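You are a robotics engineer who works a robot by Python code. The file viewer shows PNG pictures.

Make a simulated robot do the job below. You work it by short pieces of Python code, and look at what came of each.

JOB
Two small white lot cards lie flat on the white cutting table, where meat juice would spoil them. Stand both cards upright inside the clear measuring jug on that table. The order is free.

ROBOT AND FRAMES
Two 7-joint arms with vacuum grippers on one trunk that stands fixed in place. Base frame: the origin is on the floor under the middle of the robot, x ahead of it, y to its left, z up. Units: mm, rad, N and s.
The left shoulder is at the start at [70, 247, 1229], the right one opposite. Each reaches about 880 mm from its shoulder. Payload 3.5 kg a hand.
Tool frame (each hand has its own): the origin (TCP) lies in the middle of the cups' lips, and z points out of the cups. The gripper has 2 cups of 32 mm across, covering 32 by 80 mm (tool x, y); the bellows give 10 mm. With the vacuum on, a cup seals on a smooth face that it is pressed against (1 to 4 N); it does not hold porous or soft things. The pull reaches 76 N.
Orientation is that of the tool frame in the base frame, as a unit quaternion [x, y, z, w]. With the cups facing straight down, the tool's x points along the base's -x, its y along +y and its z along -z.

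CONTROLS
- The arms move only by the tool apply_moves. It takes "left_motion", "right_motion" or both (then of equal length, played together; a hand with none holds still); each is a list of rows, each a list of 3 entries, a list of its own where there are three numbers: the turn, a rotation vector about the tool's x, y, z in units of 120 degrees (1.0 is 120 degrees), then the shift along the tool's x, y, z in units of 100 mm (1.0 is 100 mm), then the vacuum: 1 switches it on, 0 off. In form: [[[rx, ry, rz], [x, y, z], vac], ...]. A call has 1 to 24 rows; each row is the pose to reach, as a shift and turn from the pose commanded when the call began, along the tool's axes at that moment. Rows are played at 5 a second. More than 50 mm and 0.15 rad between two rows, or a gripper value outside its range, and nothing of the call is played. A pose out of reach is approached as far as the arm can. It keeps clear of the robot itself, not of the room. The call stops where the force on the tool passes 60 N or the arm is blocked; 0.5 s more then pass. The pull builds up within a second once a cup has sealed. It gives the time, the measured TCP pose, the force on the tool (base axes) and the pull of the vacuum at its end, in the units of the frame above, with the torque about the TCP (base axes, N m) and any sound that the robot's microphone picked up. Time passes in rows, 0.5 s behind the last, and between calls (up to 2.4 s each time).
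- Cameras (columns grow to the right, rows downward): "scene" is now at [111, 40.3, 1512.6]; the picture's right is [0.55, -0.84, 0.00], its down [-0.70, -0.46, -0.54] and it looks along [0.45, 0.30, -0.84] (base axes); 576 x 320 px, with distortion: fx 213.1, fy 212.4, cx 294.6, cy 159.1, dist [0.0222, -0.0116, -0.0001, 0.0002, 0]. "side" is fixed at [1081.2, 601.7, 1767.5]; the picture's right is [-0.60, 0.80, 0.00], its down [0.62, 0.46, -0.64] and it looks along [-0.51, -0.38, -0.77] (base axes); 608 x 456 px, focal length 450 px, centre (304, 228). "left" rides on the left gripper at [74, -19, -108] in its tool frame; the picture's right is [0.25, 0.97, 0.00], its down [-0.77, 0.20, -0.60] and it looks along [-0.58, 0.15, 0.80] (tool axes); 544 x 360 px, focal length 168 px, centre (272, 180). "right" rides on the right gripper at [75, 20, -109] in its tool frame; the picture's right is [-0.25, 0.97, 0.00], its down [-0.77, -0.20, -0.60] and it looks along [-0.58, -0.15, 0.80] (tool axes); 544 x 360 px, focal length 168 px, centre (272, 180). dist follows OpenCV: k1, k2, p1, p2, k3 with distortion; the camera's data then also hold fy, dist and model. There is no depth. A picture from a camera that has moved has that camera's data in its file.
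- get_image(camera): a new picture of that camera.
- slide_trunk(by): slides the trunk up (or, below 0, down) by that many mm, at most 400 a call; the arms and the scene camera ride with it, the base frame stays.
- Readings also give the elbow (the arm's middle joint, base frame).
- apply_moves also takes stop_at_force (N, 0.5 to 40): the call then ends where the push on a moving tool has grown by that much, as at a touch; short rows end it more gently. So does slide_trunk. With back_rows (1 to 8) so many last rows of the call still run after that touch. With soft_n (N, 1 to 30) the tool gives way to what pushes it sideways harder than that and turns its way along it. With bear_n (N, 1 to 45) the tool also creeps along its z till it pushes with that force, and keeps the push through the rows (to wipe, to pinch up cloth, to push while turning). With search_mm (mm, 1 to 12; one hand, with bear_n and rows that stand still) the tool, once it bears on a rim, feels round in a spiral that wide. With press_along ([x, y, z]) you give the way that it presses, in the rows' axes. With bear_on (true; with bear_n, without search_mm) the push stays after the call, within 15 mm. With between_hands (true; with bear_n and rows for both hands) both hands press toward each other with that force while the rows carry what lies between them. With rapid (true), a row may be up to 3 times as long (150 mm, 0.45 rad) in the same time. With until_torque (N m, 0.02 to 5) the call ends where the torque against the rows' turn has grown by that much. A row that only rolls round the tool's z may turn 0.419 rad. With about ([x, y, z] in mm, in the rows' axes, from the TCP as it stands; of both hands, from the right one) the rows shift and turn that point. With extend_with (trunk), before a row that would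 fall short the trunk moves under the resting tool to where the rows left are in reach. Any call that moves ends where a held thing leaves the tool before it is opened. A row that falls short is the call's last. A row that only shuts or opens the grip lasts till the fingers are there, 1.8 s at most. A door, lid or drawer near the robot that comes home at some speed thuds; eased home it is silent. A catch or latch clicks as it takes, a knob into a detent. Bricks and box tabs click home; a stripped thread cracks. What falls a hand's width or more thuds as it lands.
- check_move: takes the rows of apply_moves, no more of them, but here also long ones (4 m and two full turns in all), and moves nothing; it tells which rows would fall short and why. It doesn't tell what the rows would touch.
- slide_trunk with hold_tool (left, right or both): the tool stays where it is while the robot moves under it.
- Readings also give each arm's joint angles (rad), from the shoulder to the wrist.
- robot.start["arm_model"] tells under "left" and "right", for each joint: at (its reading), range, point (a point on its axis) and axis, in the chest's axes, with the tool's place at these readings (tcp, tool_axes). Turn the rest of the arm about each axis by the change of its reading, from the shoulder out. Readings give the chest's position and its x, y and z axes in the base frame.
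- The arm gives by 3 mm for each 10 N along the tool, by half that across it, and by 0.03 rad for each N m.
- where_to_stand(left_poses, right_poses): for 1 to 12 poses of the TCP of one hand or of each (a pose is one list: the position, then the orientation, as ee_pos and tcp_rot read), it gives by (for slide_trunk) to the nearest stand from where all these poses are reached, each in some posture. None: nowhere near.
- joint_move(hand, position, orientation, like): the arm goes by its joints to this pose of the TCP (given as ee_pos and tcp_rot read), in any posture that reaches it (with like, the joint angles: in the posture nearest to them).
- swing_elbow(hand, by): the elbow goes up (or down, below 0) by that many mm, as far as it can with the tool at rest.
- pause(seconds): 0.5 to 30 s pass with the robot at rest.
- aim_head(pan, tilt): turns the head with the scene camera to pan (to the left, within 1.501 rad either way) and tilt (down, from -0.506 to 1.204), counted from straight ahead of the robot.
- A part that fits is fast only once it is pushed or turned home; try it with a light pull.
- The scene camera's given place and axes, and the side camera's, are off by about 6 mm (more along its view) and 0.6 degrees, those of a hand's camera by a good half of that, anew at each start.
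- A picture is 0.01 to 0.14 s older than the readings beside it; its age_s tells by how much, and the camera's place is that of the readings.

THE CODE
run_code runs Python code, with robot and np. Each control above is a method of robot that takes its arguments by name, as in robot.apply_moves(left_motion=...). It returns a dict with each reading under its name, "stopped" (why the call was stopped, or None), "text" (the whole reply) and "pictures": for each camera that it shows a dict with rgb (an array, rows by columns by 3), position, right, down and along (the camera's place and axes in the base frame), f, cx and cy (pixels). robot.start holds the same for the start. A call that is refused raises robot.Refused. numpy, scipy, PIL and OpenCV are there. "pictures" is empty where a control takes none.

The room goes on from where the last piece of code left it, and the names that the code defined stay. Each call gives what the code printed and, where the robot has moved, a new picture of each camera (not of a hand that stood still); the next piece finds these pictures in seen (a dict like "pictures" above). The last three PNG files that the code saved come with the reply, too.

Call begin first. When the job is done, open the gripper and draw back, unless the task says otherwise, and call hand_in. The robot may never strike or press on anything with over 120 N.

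Request:
begin()

```text
The code runs in /workdir/runs/start0.
time: 0.0
left_ee_pos: [444.8, 454.4, 1265.2]
left_tcp_rot: [0.0, 1.0, 0.0, 0.0]
left_wrist_force: [0.0, -0.1, 0.0]
left_wrist_torque: [0.0, 0.03, -0.02]
left_pull: 0.1
left_joint angles: [2.62, -0.124, -1.089, 1.688, -1.126, -0.995, 0.038]
left_elbow: [262.3, 234.1, 1531.5]
right_ee_pos: [455.2, -56.8, 1273.0]
right_tcp_rot: [0.0, 1.0, 0.0, 0.001]
right_wrist_force: [0.5, 0.2, 0.1]
right_wrist_torque: [-0.02, -0.01, 0.0]
right_pull: 0.0
right_joint angles: [2.609, 0.145, 1.08, 1.651, 1.197, -0.997, -0.136]
right_elbow: [262.3, -271.6, 1532.6]
trunk travel left (down, up): [-725.0, 115.0]
chest position: [0.2, 0.3, 1228.1]
chest axes: [[1.0, 0.0, -0.0001], [0.0, 1.0, -0.0001], [0.0001, 0.0001, 1.0]]
head pan, tilt: [0.583, 1.0]
at 0 s; pictures: scene, right, left, side
```

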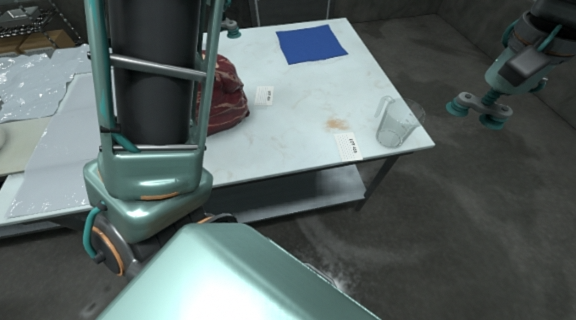

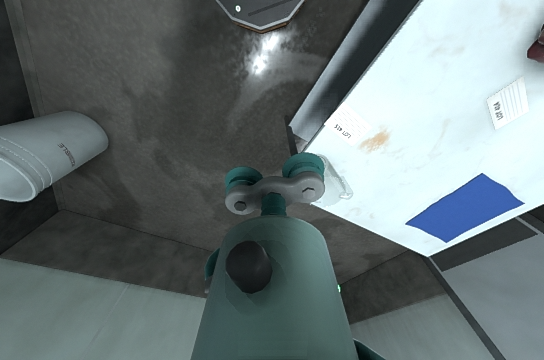

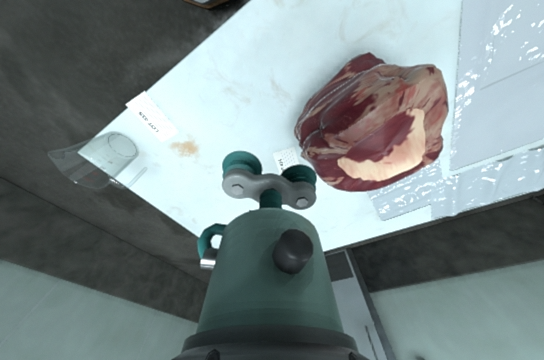

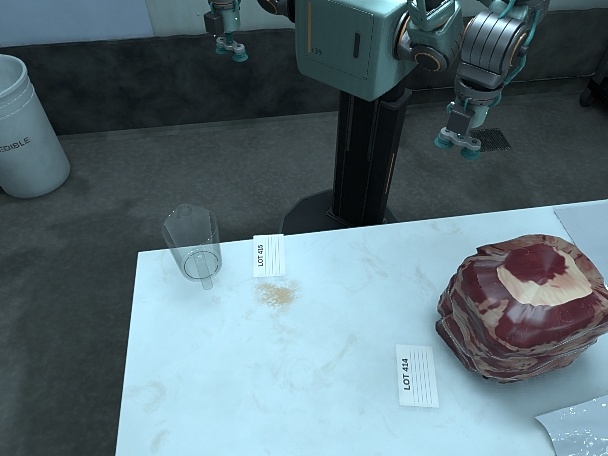

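```python
import numpy as np, cv2
from PIL import Image
from scipy.spatial.transform import Rotation as R
print(robot.start.keys())
for k,v in robot.start['pictures'].items():
    print(k,{a:b for a,b in v.items() if a!='rgb'})
print(robot.start['arm_model'])
def save(p,name,box=None,s=2):
    im=Image.fromarray(np.asarray(p['rgb']).astype(np.uint8))
    if box: im=im.crop(box)
    im=im.resize((im.width*s,im.height*s),Image.BICUBIC); im.save(name)
P0=robot.start['pictures']
save(P0['side'],'a.png',(130,180,470,440),4)
save(P0['scene'],'b.png',(220,50,460,200),5)
save(P0['left'],'c.png',(20,60,320,220),4)
```

```text
dict_keys(['stopped', 'text', 'time', 'left_ee_pos', 'left_tcp_rot', 'left_wrist_force', 'left_wrist_torque', 'left_pull', 'left_joint angles', 'left_elbow', 'right_ee_pos', 'right_tcp_rot', 'right_wrist_force', 'right_wrist_torque', 'right_pull', 'right_joint angles', 'right_elbow', 'trunk travel left (down, up)', 'chest position', 'chest axes', 'head pan, tilt', 'pictures', 'arm_model'])
scene {'position': array([ 111. ,   40.3, 1512.6]), 'right': array([ 0.55  , -0.8352,  0.    ]), 'down': array([-0.7026, -0.4627, -0.5406]), 'along': array([ 0.4515,  0.2973, -0.8413]), 'f': 213.1, 'cx': 294.6, 'cy': 159.1, 'fy': 212.4, 'dist': array([ 0.0222, -0.0116, -0.0001,  0.0002,  0.    ]), 'model': 'radial', 'age_s': 0.038}
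right {'position': array([ 379.7,  -38.3, 1382. ]), 'right': array([ 2.531e-01,  9.674e-01, -6.000e-04]), 'down': array([ 0.772 , -0.2016,  0.6028]), 'along': array([ 0.5831, -0.153 , -0.7979]), 'f': 168.4, 'cx': 272.0, 'cy': 180.0, 'age_s': 0.04}
left {'position': array([ 371.7,  434.8, 1373.9]), 'right': array([-0.2532,  0.9674, -0.0015]), 'down': array([0.7708, 0.2027, 0.6039]), 'along': array([ 0.5846,  0.1517, -0.7971]), 'f': 168.4, 'cx': 272.0, 'cy': 180.0, 'age_s': 0.021}
side {'position': array([1081.2,  601.7, 1767.5]), 'right': array([-0.5983,  0.8013,  0.    ]), 'down': array([ 0.6173,  0.4609, -0.6376]), 'along': array([-0.5109, -0.3814, -0.7704]), 'f': 450.2, 'cx': 304.0, 'cy': 228.0, 'age_s': 0.037}
{'left': {'at': [2.61991, -0.12462, -1.08943, 1.68704, -1.12626, -0.99519, 0.03927], 'range': [[-1.15192, 2.96706], [-0.40143, 2.56563], [-2.56563, 2.56563], [0.03491, 2.51327], [-1.46608, 1.46608], [-2.00713, 2.00713], [-3.00197, 3.00197]], 'point': [[69.9, 174.1, 0.1], [69.9, 246.6, 0.1], [122.8, 233.2, 92.3], [260.6, 229.5, 303.3], [378.9, 456.2, 269.5], [444.0, 453.6, 227.2], [444.0, 453.6, 172.2]], 'axis': [[0.0, -1.0, -0.0001], [-0.8671, -0.0001, 0.4982], [-0.4943, 0.1245, -0.8603], [-0.7399, 0.4593, 0.4916], [0.5439, -0.0217, 0.8389], [-0.0393, -0.9992, -0.0003], [0.0, -0.0003, 1.0]], 'slides': [False, False, False, False, False, False, False], 'tcp': [444.1, 453.7, 37.2], 'tool_axes': [[-1.0, 0.0, 0.0], [0.0, 1.0, 0.0003], [0.0, 0.0003, -1.0]]}, 'right': {'at': [2.60944, 0.14504, 1.08001, 1.65178, 1.19817, -0.99606, -0.13561], 'range': [[-1.15192, 2.96706], [-0.40143, 2.56563], [-2.56563, 2.56563], [0.03491, 2.51327], [-1.46608, 1.46608], [-2.00713, 2.00713], [-3.00197, 3.00197]], 'point': [[69.9, -174.3, 0.1], [69.9, -246.8, 0.1], [123.7, -262.3, 91.4],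 [263.8, -271.4, 300.7], [390.3, -47.9, 276.1], [454.9, -56.7, 233.9], [454.9, -56.7, 178.9]], 'axis': [[0.0, -1.0, -0.0001], [0.8617, 0.0001, -0.5073], [0.502, -0.1447, 0.8527], [-0.7255, 0.4663, 0.5062], [-0.5385, 0.0735, -0.8394], [-0.1351, -0.9908, -0.0001], [0.0001, 0.0001, -1.0]], 'slides': [False, False, False, False, False, False, False], 'tcp': [455.0, -56.7, 43.9], 'tool_axes': [[-1.0, 0.0, -0.0001], [0.0, 1.0, 0.0001], [0.0001, 0.0001, -1.0]]}}
at 0 s; pictures: a.png, b.png, c.png
```

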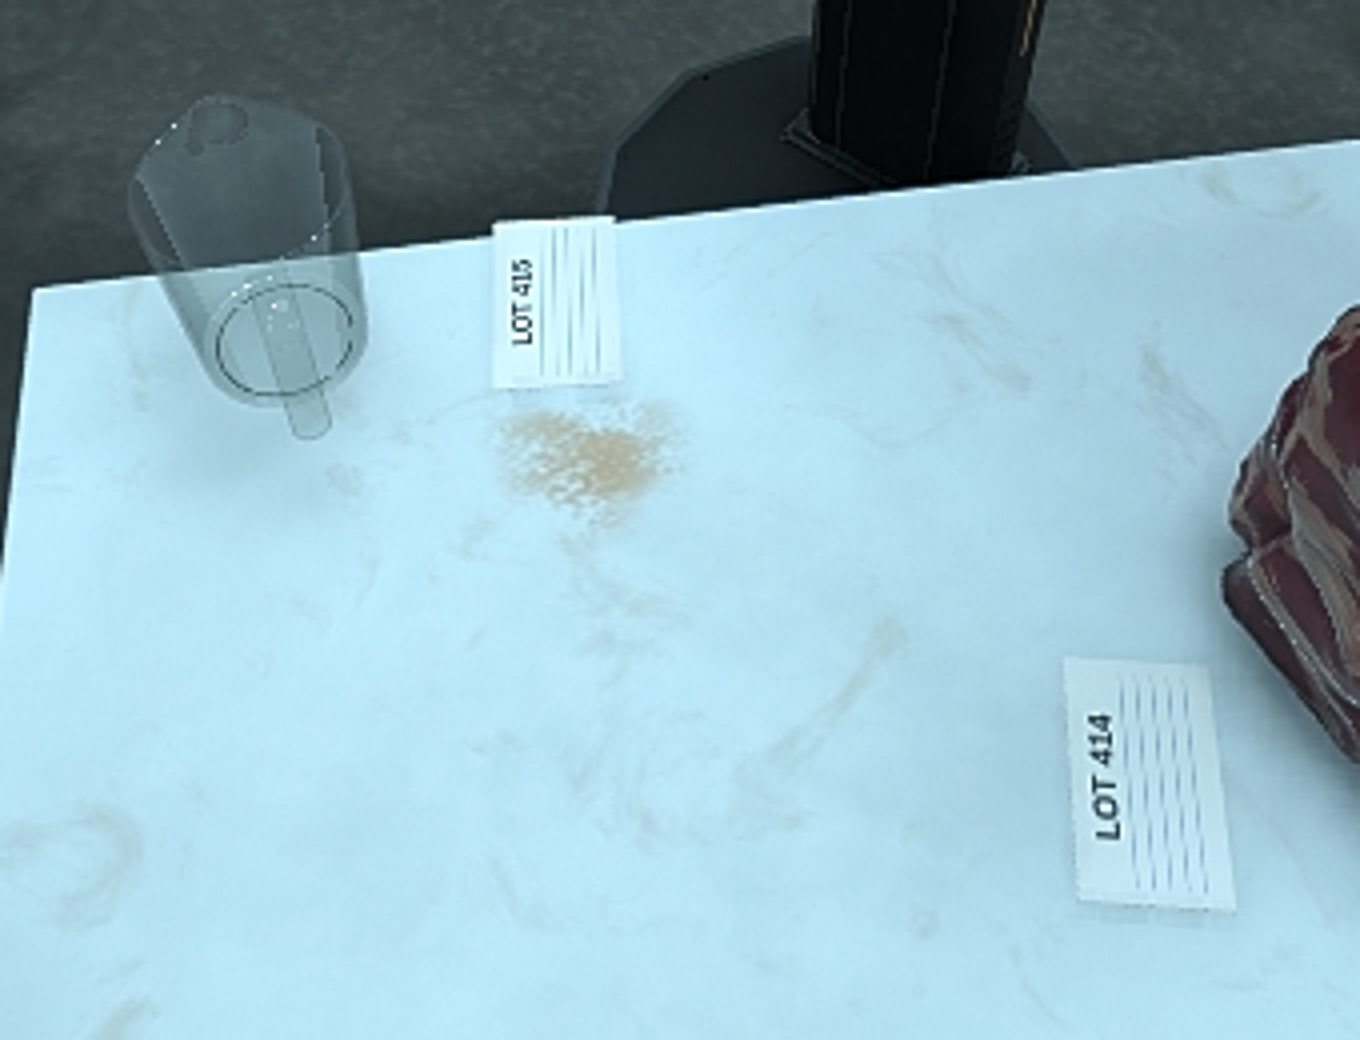

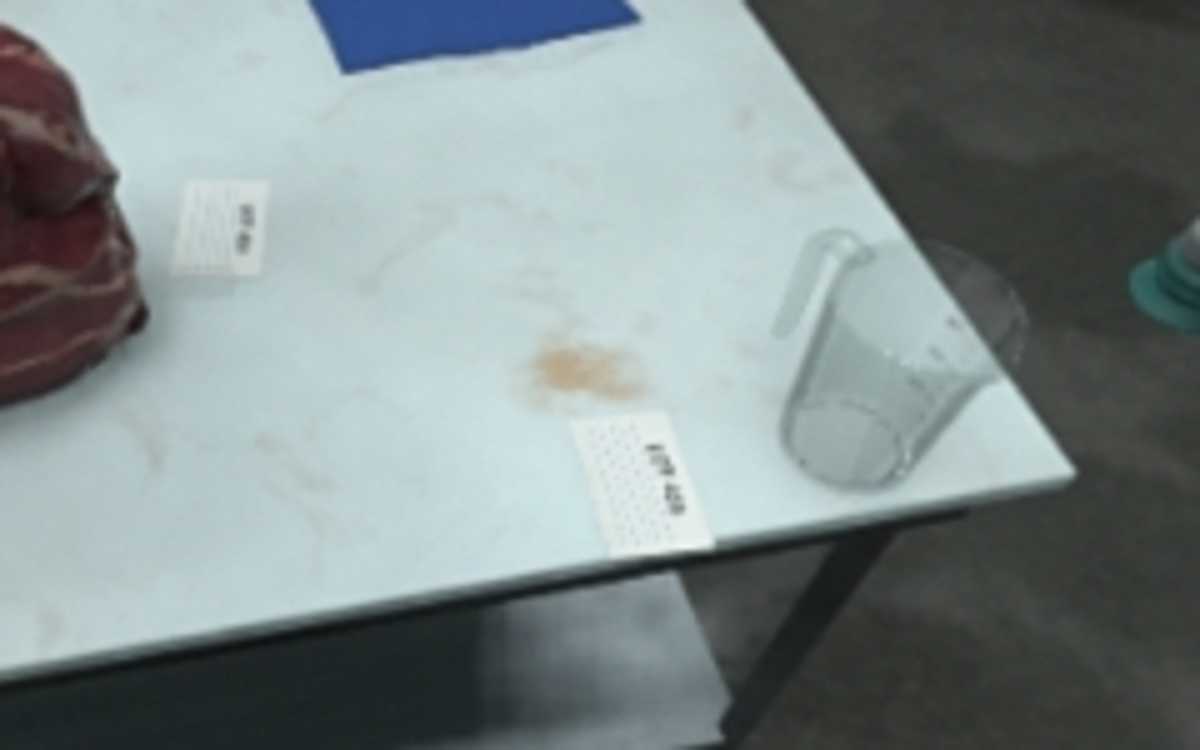

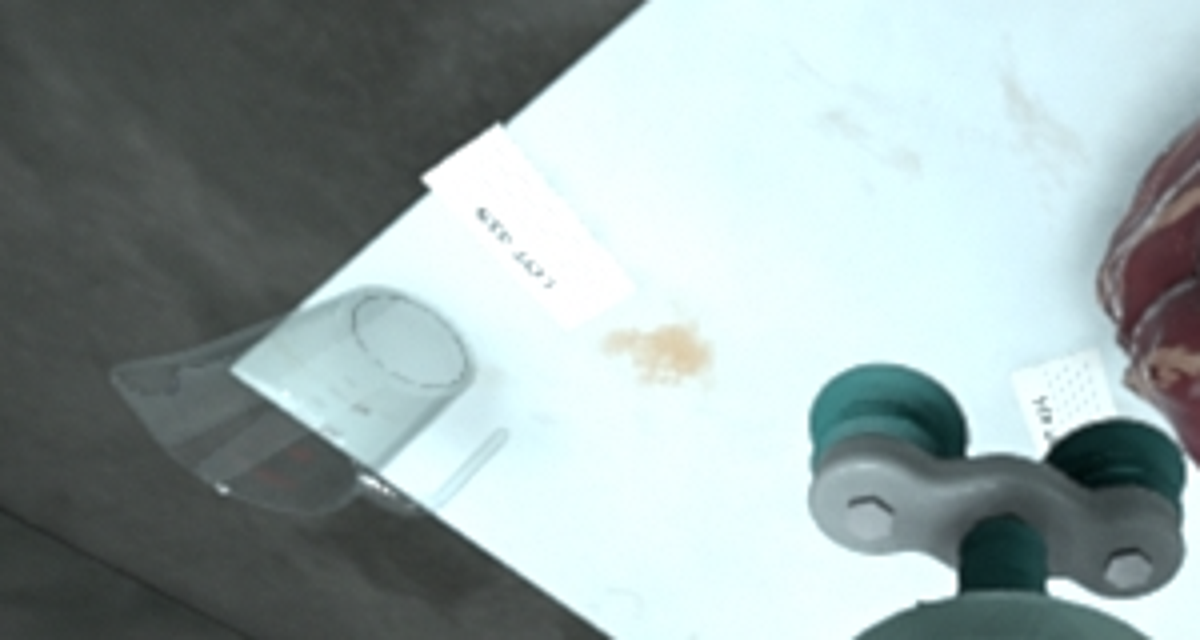

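```python
def ray(p,u,v):
    x=(u-p['cx'])/p['f']; y=(v-p['cy'])/p.get('fy',p['f'])
    if p.get('dist') is not None:
        K=np.array([[p['f'],0,p['cx']],[0,p.get('fy',p['f']),p['cy']],[0,0,1.]])
        x,y=cv2.undistortPoints(np.array([[[u,v]]],float),K,np.array(p['dist'],float))[0,0]
    d=x*np.array(p['right'])+y*np.array(p['down'])+np.array(p['along'])
    return np.array(p['position'],float),d/np.linalg.norm(d)
def onz(p,u,v,z):
    o,d=ray(p,u,v); return o+d*(z-o[2])/d[2]
def tri(obs):
    A=np.zeros((3,3));b=np.zeros(3);rs=[]
    for p,u,v in obs:
        o,d=ray(p,u,v);M=np.eye(3)-np.outer(d,d);A+=M;b+=M@o;rs.append((o,M))
    X=np.linalg.solve(A,b)
    return X,[round(float(np.linalg.norm(M@(X-o))),1) for o,M in rs]
def proj(p,X):
    X=np.atleast_2d(X)-np.array(p['position'])
    z=X@p['along'];x=X@p['right']/z;y=X@p['down']/z
    if p.get('dist') is not None:
        k1,k2,p1,p2,k3=p['dist'];r2=x*x+y*y;g=1+k1*r2+k2*r2**2+k3*r2**3
        x,y=x*g+2*p1*x*y+p2*(r2+2*x*x),y*g+p1*(r2+2*y*y)+2*p2*x*y
    return np.c_[p['cx']+p['f']*x,p['cy']+p.get('fy',p['f'])*y]
np.set_printoptions(precision=1,suppress=True)
S=lambda x,y:(P0['side'],130+x/4,180+y/4)
C=lambda x,y:(P0['scene'],220+x/5,50+y/5)
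L=lambda x,y:(P0['left'],20+x/4,60+y/4)
pts={'corner':[S(34,290),C(1076,472),L(232,371)],
'415a':[S(493,223),C(716,548),L(421,179)],
'415b':[S(613,216),C(612,557),L(499,123)],
'415c':[S(623,381),C(571,420),L(635,289)],
'415d':[S(493,387),C(665,412),L(568,328)],
'414a':[S(1064,658),C(262,275),L(1012,371)],
'414b':[S(1208,665),C(171,275),L(1096,350)],
'414c':[S(1236,910),C(186,181)],
'414d':[S(1078,900),C(271,181)],
'jugbot':[S(286,340),C(848,440),L(410,341)]}
for k,o in pts.items():
    print(k,*tri(o))
```

```text
corner [ 795.5 -129.1  869.3] [4.2, 4.8, 1.5]
415a [586.9  65.8 871.3] [4.5, 4.2, 2.0]
415b [537.1 124.2 871.8] [4.1, 5.1, 1.4]
415c [632.7 206.6 873.1] [5.1, 4.7, 0.9]
415d [681.4 149.3 871.4] [3.0, 4.1, 2.1]
414a [630.5 503.6 870.7] [4.8, 6.3, 1.6]
414b [590.  566.4 872.8] [5.5, 4.3, 2.5]
414c [694.3 635.5 868.5] [4.4, 4.4]
414d [736.5 570.7 868.8] [5.3, 5.3]
jugbot [729.3  22.8 870. ] [4.9, 6.5, 1.7]
at 0 s; pictures: none, as the robot has not moved
```

```python
st=dict(robot.start)
def upd(r):
    for k,v in r.items():
        if k not in('pictures',): st[k]=v
    return r
def pose(h): return np.array(st[h+'_ee_pos'],float),R.from_quat(st[h+'_tcp_rot'])
def mkrows(h,wps,vac,step=35,astep=0.11,hold=0):
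    p0,r0=pose(h); rows=[]; pa,ra=p0,r0
    for pb,rb in wps:
        pb=np.array(pb,float); dv=(ra.inv()*rb).as_rotvec()
        n=max(1,int(np.ceil(max(np.linalg.norm(pb-pa)/step,np.linalg.norm(dv)/astep))))
        for i in range(1,n+1):
            p=pa+(pb-pa)*i/n; r=ra*R.from_rotvec(dv*i/n)
            rows.append([((r0.inv()*r).as_rotvec()/np.radians(120)).tolist(),(r0.inv().apply(p-p0)/100).tolist(),vac])
        pa,ra=pb,rb
    return rows+[rows[-1]]*hold
def brief(h,r):
    print(h,'t',r['time'],'pos',np.array(r[h+'_ee_pos']),'q',np.round(r[h+'_tcp_rot'],3).tolist(),'F',r[h+'_wrist_force'],'pull',r[h+'_pull'],'stop',r['stopped'],'elbow',r[h+'_elbow'],'j',r[h+'_joint angles'],'chest',r['chest position'][2])
    extra=[l for l in r['text'].split('\n') if not any(l.startswith(s) for s in('time','left_','right_','trunk travel','chest','head pan'))]
    if extra: print('  |',extra)
def go(h,p,r=None,vac=0,step=35,astep=0.11,hold=0,**kw):
    if r is None: r=pose(h)[1]
    while True:
        rows=mkrows(h,[(p,r)],vac,step,astep,hold)
        last=len(rows)<=24
        res=upd(robot.apply_moves(**{h+'_motion':rows[:24]},**kw)); brief(h,res)
        if last or res['stopped']: return res
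        hold=0 if len(rows)-hold<=24 else hold
def chk(h,wps,vac=0):
    rows=mkrows(h,wps,vac,step=80,astep=0.3)
    r=robot.check_move(**{h+'_motion':rows[:24]}); print(r['text'])
DOWN=R.from_quat([0,1,0,0])
def Rzy(z,y):
    z=np.array(z,float);z/=np.linalg.norm(z);y=np.array(y,float);y-=z*(y@z);y/=np.linalg.norm(y)
    return R.from_matrix(np.c_[np.cross(y,z),y,z])
def Rzx(z,x):
    z=np.array(z,float);z/=np.linalg.norm(z);x=np.array(x,float);x-=z*(x@z);x/=np.linalg.norm(x)
    return R.from_matrix(np.c_[x,np.cross(z,x),z])
rr=R.from_euler('y',-25,degrees=True)*DOWN
print(rr.as_matrix())
chk('right',[([690,-90,1150],rr)])
```

```text
[[-0.9  0.   0.4]
 [ 0.   1.   0. ]
 [-0.4  0.  -0.9]]
every row is in reach
at 0 s; pictures: scene, side
```

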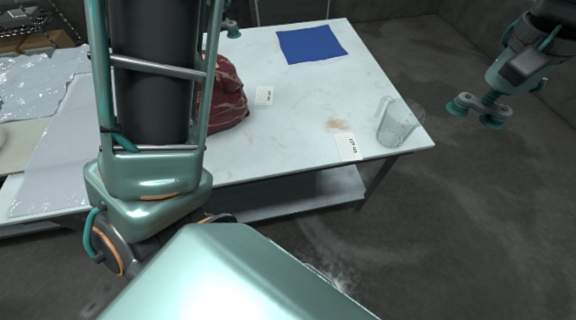

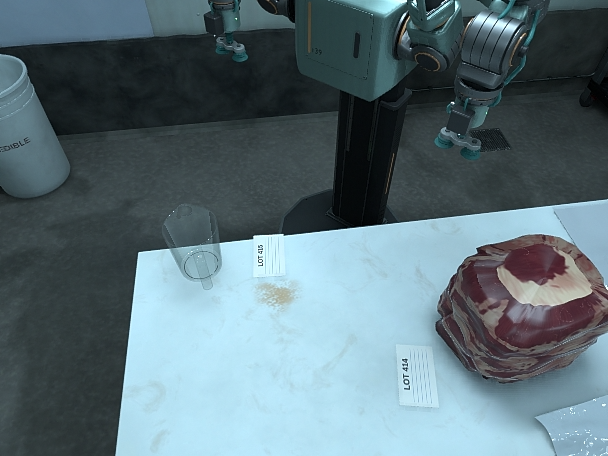

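```python
r=go('right',[720,-70,1130],rr)
P1=r['pictures']; print(P1.keys())
save(P1['right'],'a.png',(180,0,480,200),4)
save(P1['side'],'b.png',(40,60,300,320),4)
save(P1['scene'],'c.png',(340,20,576,200),5)
```

```text
right t 2.5 pos [ 720.6  -69.2 1129.7] q [-0.001, 0.977, -0.001, 0.214] F [0.2, -0.5, 0.1] pull 0.1 stop None elbow [376.9, -211.8, 1407.0] j [2.157, -0.051, 0.728, 1.101, 0.834, -0.494, -0.297] chest 1230.2
  | ["right joints allow a turn about the tool's z of: [3.84, -2.793]"]
dict_keys([])
Traceback (most recent call last):
  File "code4", line 4, in <module>
    save(P1['right'],'a.png',(180,0,480,200),4)
         ~~^^^^^^^^^
KeyError: 'right'
at 2 s; pictures: scene, right, side
```

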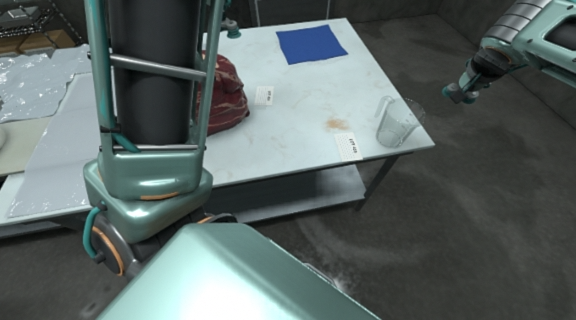

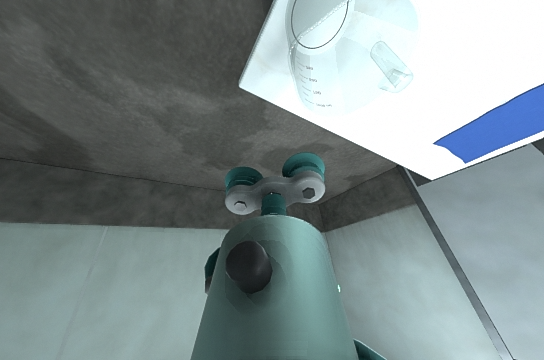

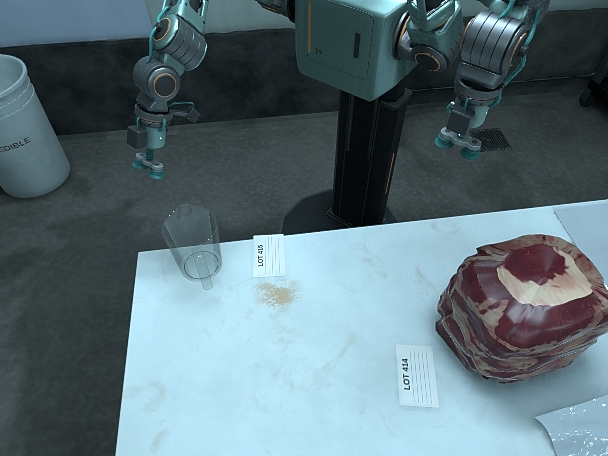

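```python
P1=dict(seen); print(P1.keys())
save(P1['right'],'a.png',(220,0,450,150),6)
save(P1['side'],'b.png',(100,40,260,310),5)
save(P1['scene'],'c.png',(350,20,576,170),6)
```

```text
dict_keys(['scene', 'right', 'left', 'side'])
at 2 s; pictures: a.png, b.png, c.png
```

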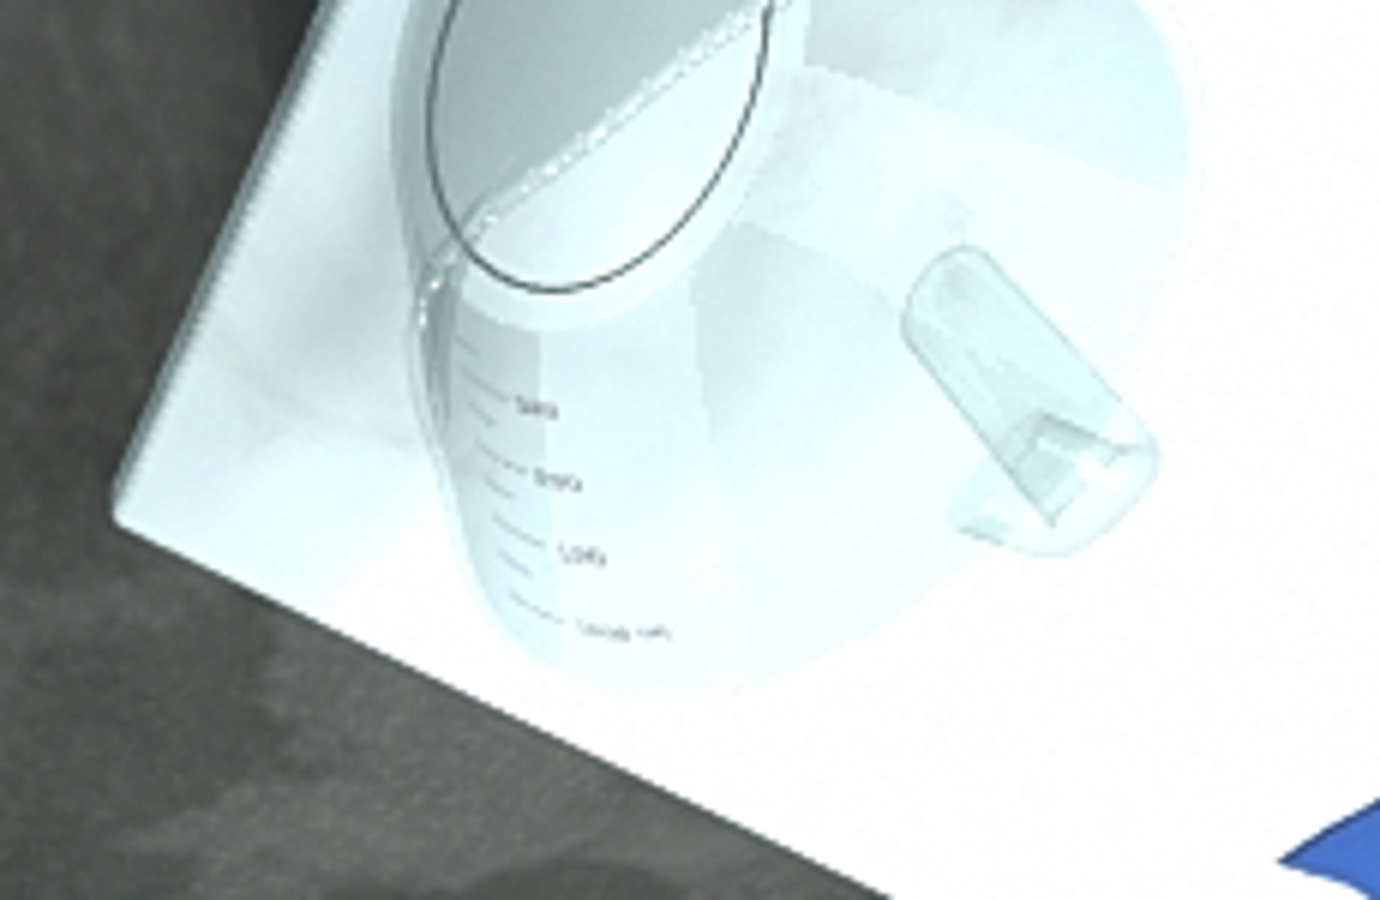

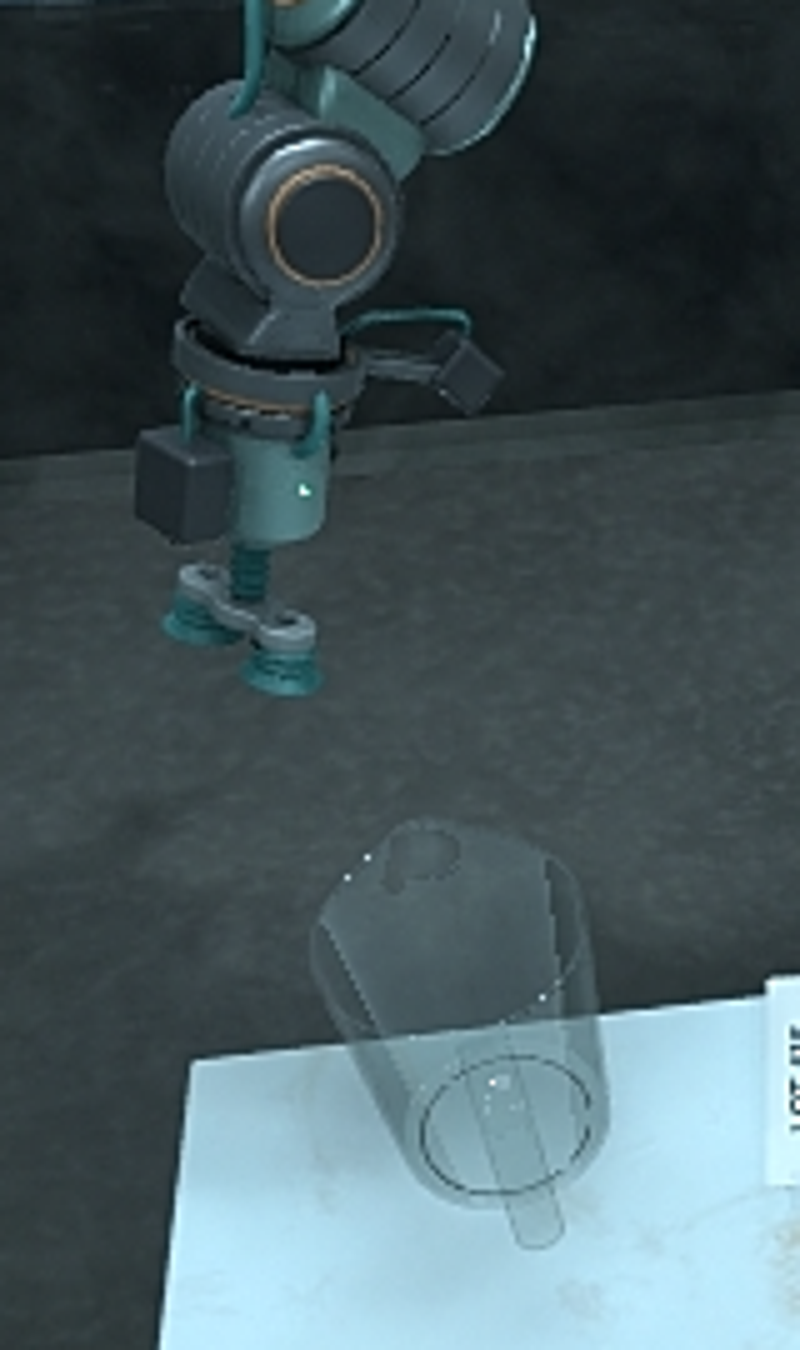

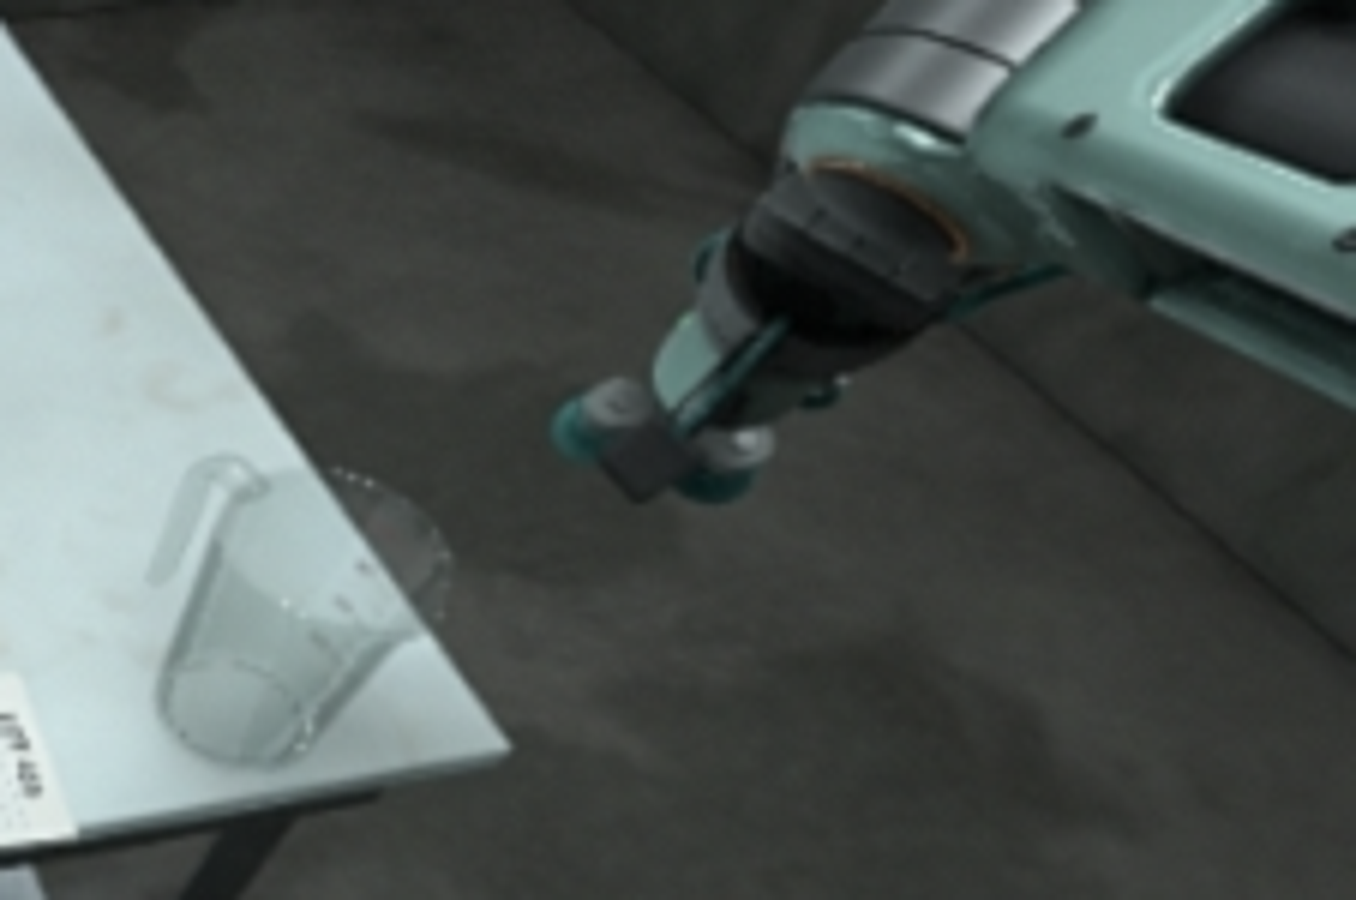

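```python
from scipy.optimize import least_squares
R1=lambda x,y:(P1['right'],220+x/6,y/6)
S1=lambda x,y:(P1['side'],100+x/5,40+y/5)
C1=lambda x,y:(P1['scene'],350+x/6,20+y/6)
def fitc(obs,x0,fixz=None):
    def f(x):
        z=x[2] if fixz is None else fixz
        return [np.linalg.norm(onz(p,u,v,z)[:2]-x[:2])-x[3] for p,u,v in obs]
    s=least_squares(f,x0);return s.x,s.fun
base=[R1(457,5),R1(430,120),R1(470,250),R1(555,292),R1(660,245),R1(740,130),R1(770,10),S1(421,1135),S1(500,1194),S1(593,1115),S1(515,1056),L(353,320),L(385,293),L(467,365),L(440,388)]
print(fitc(base,[729,23,870,40]))
rim=[R1(480,590),R1(560,668),R1(670,703),R1(800,672),R1(900,615),R1(1150,330),R1(1203,150),R1(1165,10),S1(310,950),S1(345,1010),S1(544,998),S1(585,920),S1(560,850),S1(505,1025),C1(340,470),C1(410,495),C1(452,560),C1(290,603),C1(225,530),L(222,490),L(300,513),L(355,490)]
print(fitc(rim,[729,23,1020,60]))
print('spout',tri([S1(415,820),L(112,375),R1(422,310),C1(420,637)]))
print('corner',tri([S1(190,1062),L(232,371),R1(116,520),C1(513,748)]))
```

```text
(array([728.5,  27.5, 872.2,  41.2]), array([-1.4, -0. ,  0.6,  1.6,  0.8, -0.5, -0.5, -1.1, -0.1,  1.1, -0.9,
        0.2,  1.7, -1. , -0.4]))
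(array([ 727.9,   26.1, 1019.2,   59.3]), array([-1.1, -2. ,  1.3,  1. , -0.3, -0.4,  0.1, -0.5, -2.3, -1.8,  3.8,
        1.6,  3.4,  5. , -2.2,  5.3,  6.1, -2.8, -8.2, -4.1, -2.7,  0.9]))
spout (array([ 692.1,  -35.1, 1015.5]), [3.0, 2.1, 2.5, 4.1])
corner (array([ 796.1, -129.3,  869.2]), [3.4, 1.3, 2.4, 5.8])
at 2 s; pictures: none, as the robot has not moved
```

```python
JUG=np.array([728.,27.]); RIM=1019.
u415=np.array([0.753,0.658,0]); e415=np.array([562,95,871.])
rp=Rzy([0,0,-1],u415)
zdir=np.array([np.cos(np.radians(-30)),np.sin(np.radians(-30)),0])
rrel=Rzy(zdir,[0,0,-1])
tp=e415-4*u415
chk('left',[([520,200,1150],rp),(tp+[0,0,130],rp),(tp,rp),(tp+[0,0,250],rp)])
AM=robot.start['arm_model']
def fk(h,q,chest=None):
    m=AM[h];Rm=np.eye(3);t=np.zeros(3);pts=[]
    for a,p,q0,qq in zip(m['axis'],m['point'],m['at'],q):
        p=np.array(p);pts.append(Rm@p+t)
        Ri=R.from_rotvec(np.array(a)/np.linalg.norm(a)*(qq-q0)).as_matrix()
        t=t+Rm@(p-Ri@p);Rm=Rm@Ri
    c=np.array(st['chest position']) if chest is None else np.array([0,0,chest])
    return Rm@np.array(m['tcp'])+t+c,R.from_matrix(Rm@np.array(m['tool_axes']).T),np.array(pts)+c
print(fk('right',st['right_joint angles'])[0],st['right_ee_pos'])
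def ik(h,p,r,q0,chest=None):
    rg=np.array(AM[h]['range']);q0=np.clip(q0,rg[:,0]+.02,rg[:,1]-.02)
    def f(q):
        a,b,_=fk(h,q,chest);return np.r_[a-p,300*(b.inv()*r).as_rotvec(),2*(q-q0)]
    s=least_squares(f,q0,bounds=(rg[:,0]+.01,rg[:,1]-.01));return s.x,np.linalg.norm(s.fun[:6])
np.set_printoptions(precision=2,suppress=True)
q,e=ik('left',tp,rp,st['left_joint angles']);print(q,e,fk('left',q)[2][3])
q,e=ik('left',np.r_[JUG,1040],rrel,q);print(q,e,fk('left',q)[2][3:6])
q,e=ik('left',np.r_[JUG,1180],rrel,q);print(q,e,fk('left',q)[2][3:6])
```

```text
every row is in reach
[ 720.7  -69.2 1129.8] [720.6, -69.2, 1129.7]
[ 2.01 -0.39 -0.05  1.53 -0.23 -0.44 -0.41] 0.051152637093341585 [ 382.17  111.47 1343.34]
[ 1.68  0.27  0.64  1.47 -0.74  0.7   0.24] 0.02137066097567046 [[ 419.86  323.34 1242.15]
 [ 536.05  193.66 1051.85]
 [ 563.42  121.93 1040.05]]
[ 1.97  0.37  0.77  1.65 -0.4   0.68  0.41] 0.017981183402834444 [[ 393.22  354.75 1341.09]
 [ 533.15  190.78 1199.45]
 [ 563.41  121.92 1180.03]]
at 2 s; pictures: scene, side
```

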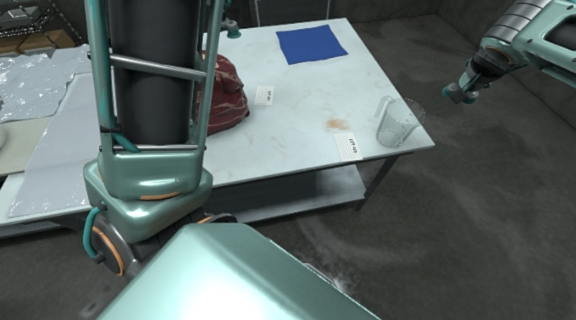

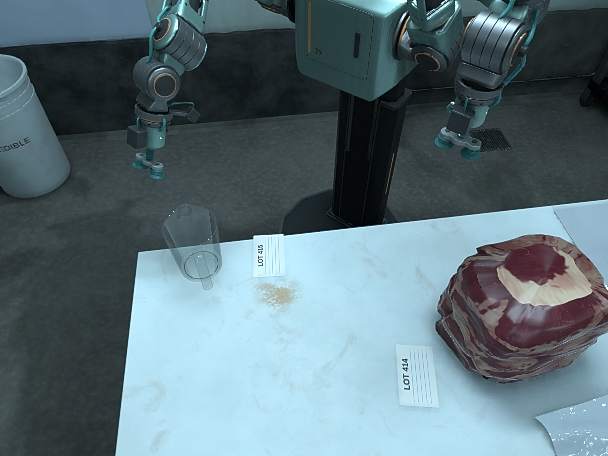

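```python
rv=Rzx([0.75,0.15,-0.64],[-0.64,-0.1,-0.75])
go('right',[660,-230,1080],rv)
go('left',[520,200,1200],rp)
go('left',tp+[0,0,110],rp,hold=1)
```

```text
right t 4.2 pos [ 658.9 -230.7 1077.4] q [-0.077, 0.902, 0.049, 0.422] F [0.0, 0.2, 0.6] pull 0.1 stop None elbow [318.3, -433.8, 1406.7] j [2.258, 0.6, 0.6, 1.915, 0.401, 0.379, -0.586] chest 1228.8
  | ["right joints allow a turn about the tool's z of: [3.84, -2.967]"]
left t 7.4 pos [ 518.7  199.9 1199.7] q [0.415, 0.91, 0.001, 0.001] F [-0.2, -0.6, 0.5] pull 0.1 stop None elbow [226.6, 182.5, 1546.9] j [2.772, -0.18, -0.098, 1.796, -0.356, -0.956, -0.588] chest 1230.2
  | ["left joints allow a turn about the tool's z of: [1.047, -4.189]"]
left t 9.7 pos [559.5  90.9 980.3] q [0.414, 0.91, 0.0, -0.001] F [-0.5, -0.5, 0.1] pull 0.1 stop None elbow [354.4, 160.6, 1427.1] j [2.265, -0.227, 0.218, 1.637, 0.03, -0.609, -0.559] chest 1229.1
  | ["left joints allow a turn about the tool's z of: [0.698, -4.189]"]
at 10 s; pictures: scene, right, left, side
```

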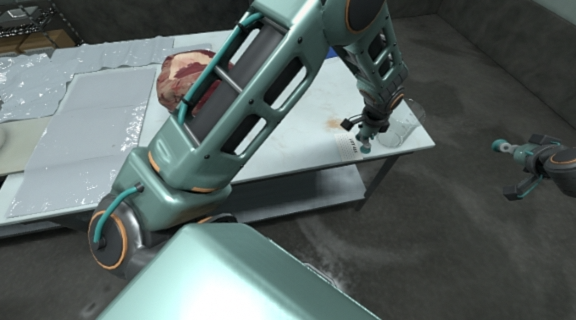

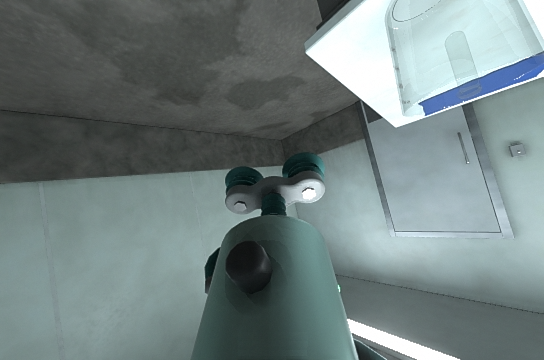

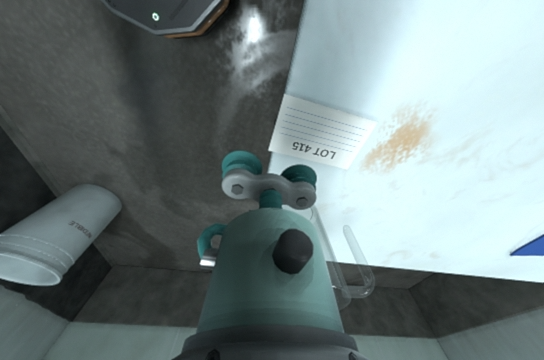

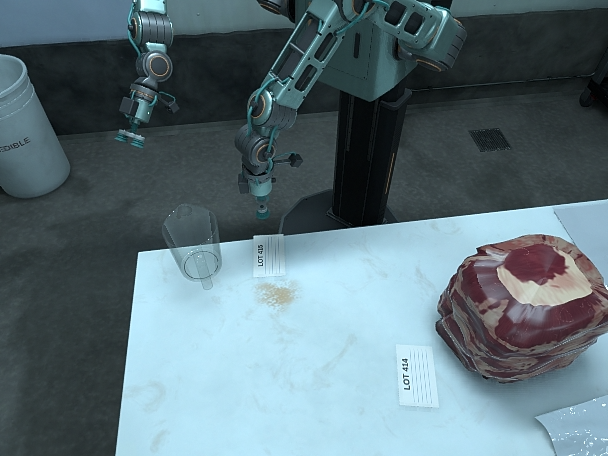

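```python
P2=dict(seen)
save(P2['left'],'a.png',(210,80,390,220),7)
save(P2['right'],'b.png',(290,0,544,140),5)
```

```text
at 10 s; pictures: a.png, b.png
```

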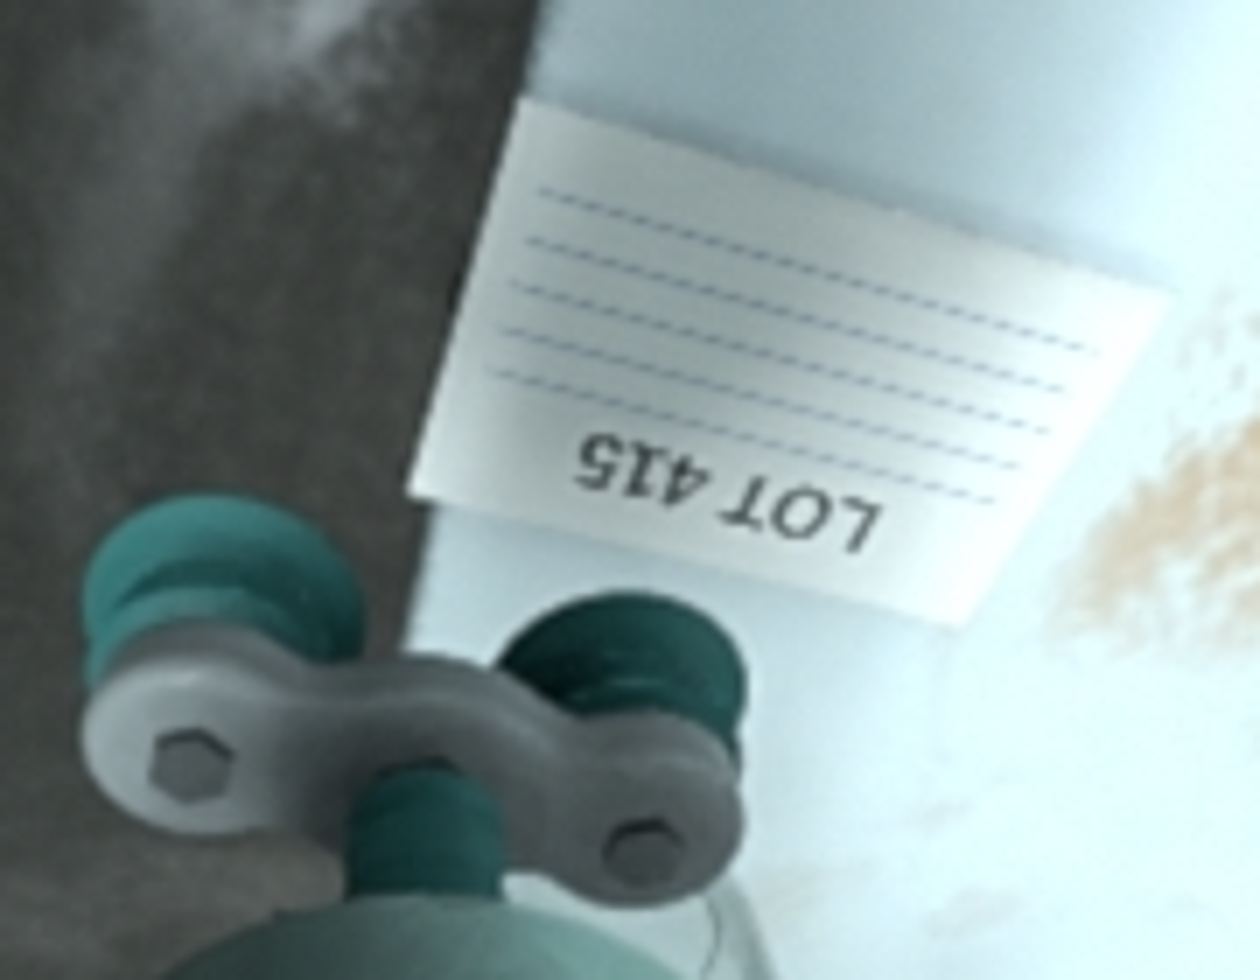

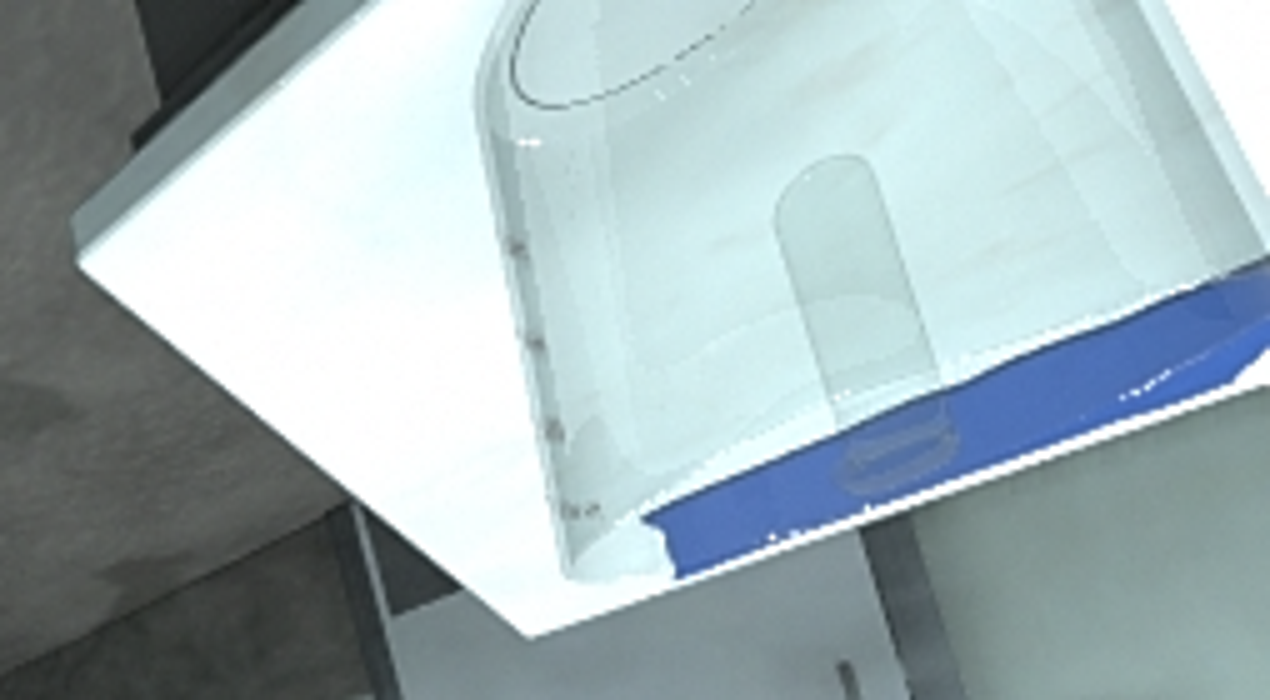

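```python
L2=lambda x,y:(P2['left'],210+x/7,80+y/7)
cs=[L2(406,492),L2(521,94),L2(1176,298),L2(958,629)]
for z in(868,871,874):
    Q=np.array([onz(*c,z) for c in cs]);print(z,Q[:,:2].tolist(),[round(np.linalg.norm(Q[i]-Q[(i+1)%4]),1) for i in range(4)])
p,r=pose('left')
print('table edge',onz(*L2(433,510),871),onz(*L2(405,650),871),onz(*L2(545,10),871))
def overlay(pic,curves,name,box,s):
    im=Image.fromarray(np.asarray(pic['rgb']).astype(np.uint8)).crop(box);im=np.array(im.resize((im.width*s,im.height*s),Image.BICUBIC))
    for c,col in curves:
        uv=(proj(pic,c)-box[:2])*s
        for a in uv: cv2.circle(im,(int(round(a[0])),int(round(a[1]))),1,col,-1)
    Image.fromarray(im).save(name)
th=np.linspace(0,2*np.pi,90)
def cups(h):
    p,r=pose(h);return [(p+r.apply(np.c_[16*np.cos(th),16*np.sin(th)+s,0*th]),(255,0,0)) for s in(-24,24)]
def jug(c=None,rim=None,rr=59,rb=41):
    c=JUG if c is None else c;rim=RIM if rim is None else rim
    return [(np.c_[c[0]+rr*np.cos(th),c[1]+rr*np.sin(th),rim+0*th],(255,0,0)),(np.c_[c[0]+rb*np.cos(th),c[1]+rb*np.sin(th),872+0*th],(255,0,255))]
overlay(P2['left'],cups('left'),'a.png',(210,130,340,220),8)
overlay(P2['right'],jug()+cups('right'),'b.png',(210,0,544,200),4)
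overlay(P2['side'],jug()+cups('right')+cups('left'),'c.png',(100,110,300,310),5)
```

```text
868 [[584.2709593669103, 64.49574958600863], [534.6606693580892, 122.85804638659172], [631.782449967099, 205.1131775056787], [680.9006687688205, 146.7558595504988]] [np.float64(76.6), np.float64(127.3), np.float64(76.3), np.float64(126.9)]
871 [[583.0494393755829, 65.42868452318659], [534.1187423805811, 122.99149780595347], [629.9100876387824, 204.11984630697077], [678.3554541281518, 146.56194366624538]] [np.float64(75.5), np.float64(125.5), np.float64(75.2), np.float64(125.2)]
874 [[581.8279193842553, 66.36161946036455], [533.576815403073, 123.12494922531523], [628.037725310466, 203.12651510826285], [675.810239487483, 146.36802778199197]] [np.float64(74.5), np.float64(123.8), np.float64(74.2), np.float64(123.4)]
table edge [589.49  67.66 871.  ] [614.78  42.9  871.  ] [525.98 132.5  871.  ]
at 10 s; pictures: a.png, b.png, c.png
```

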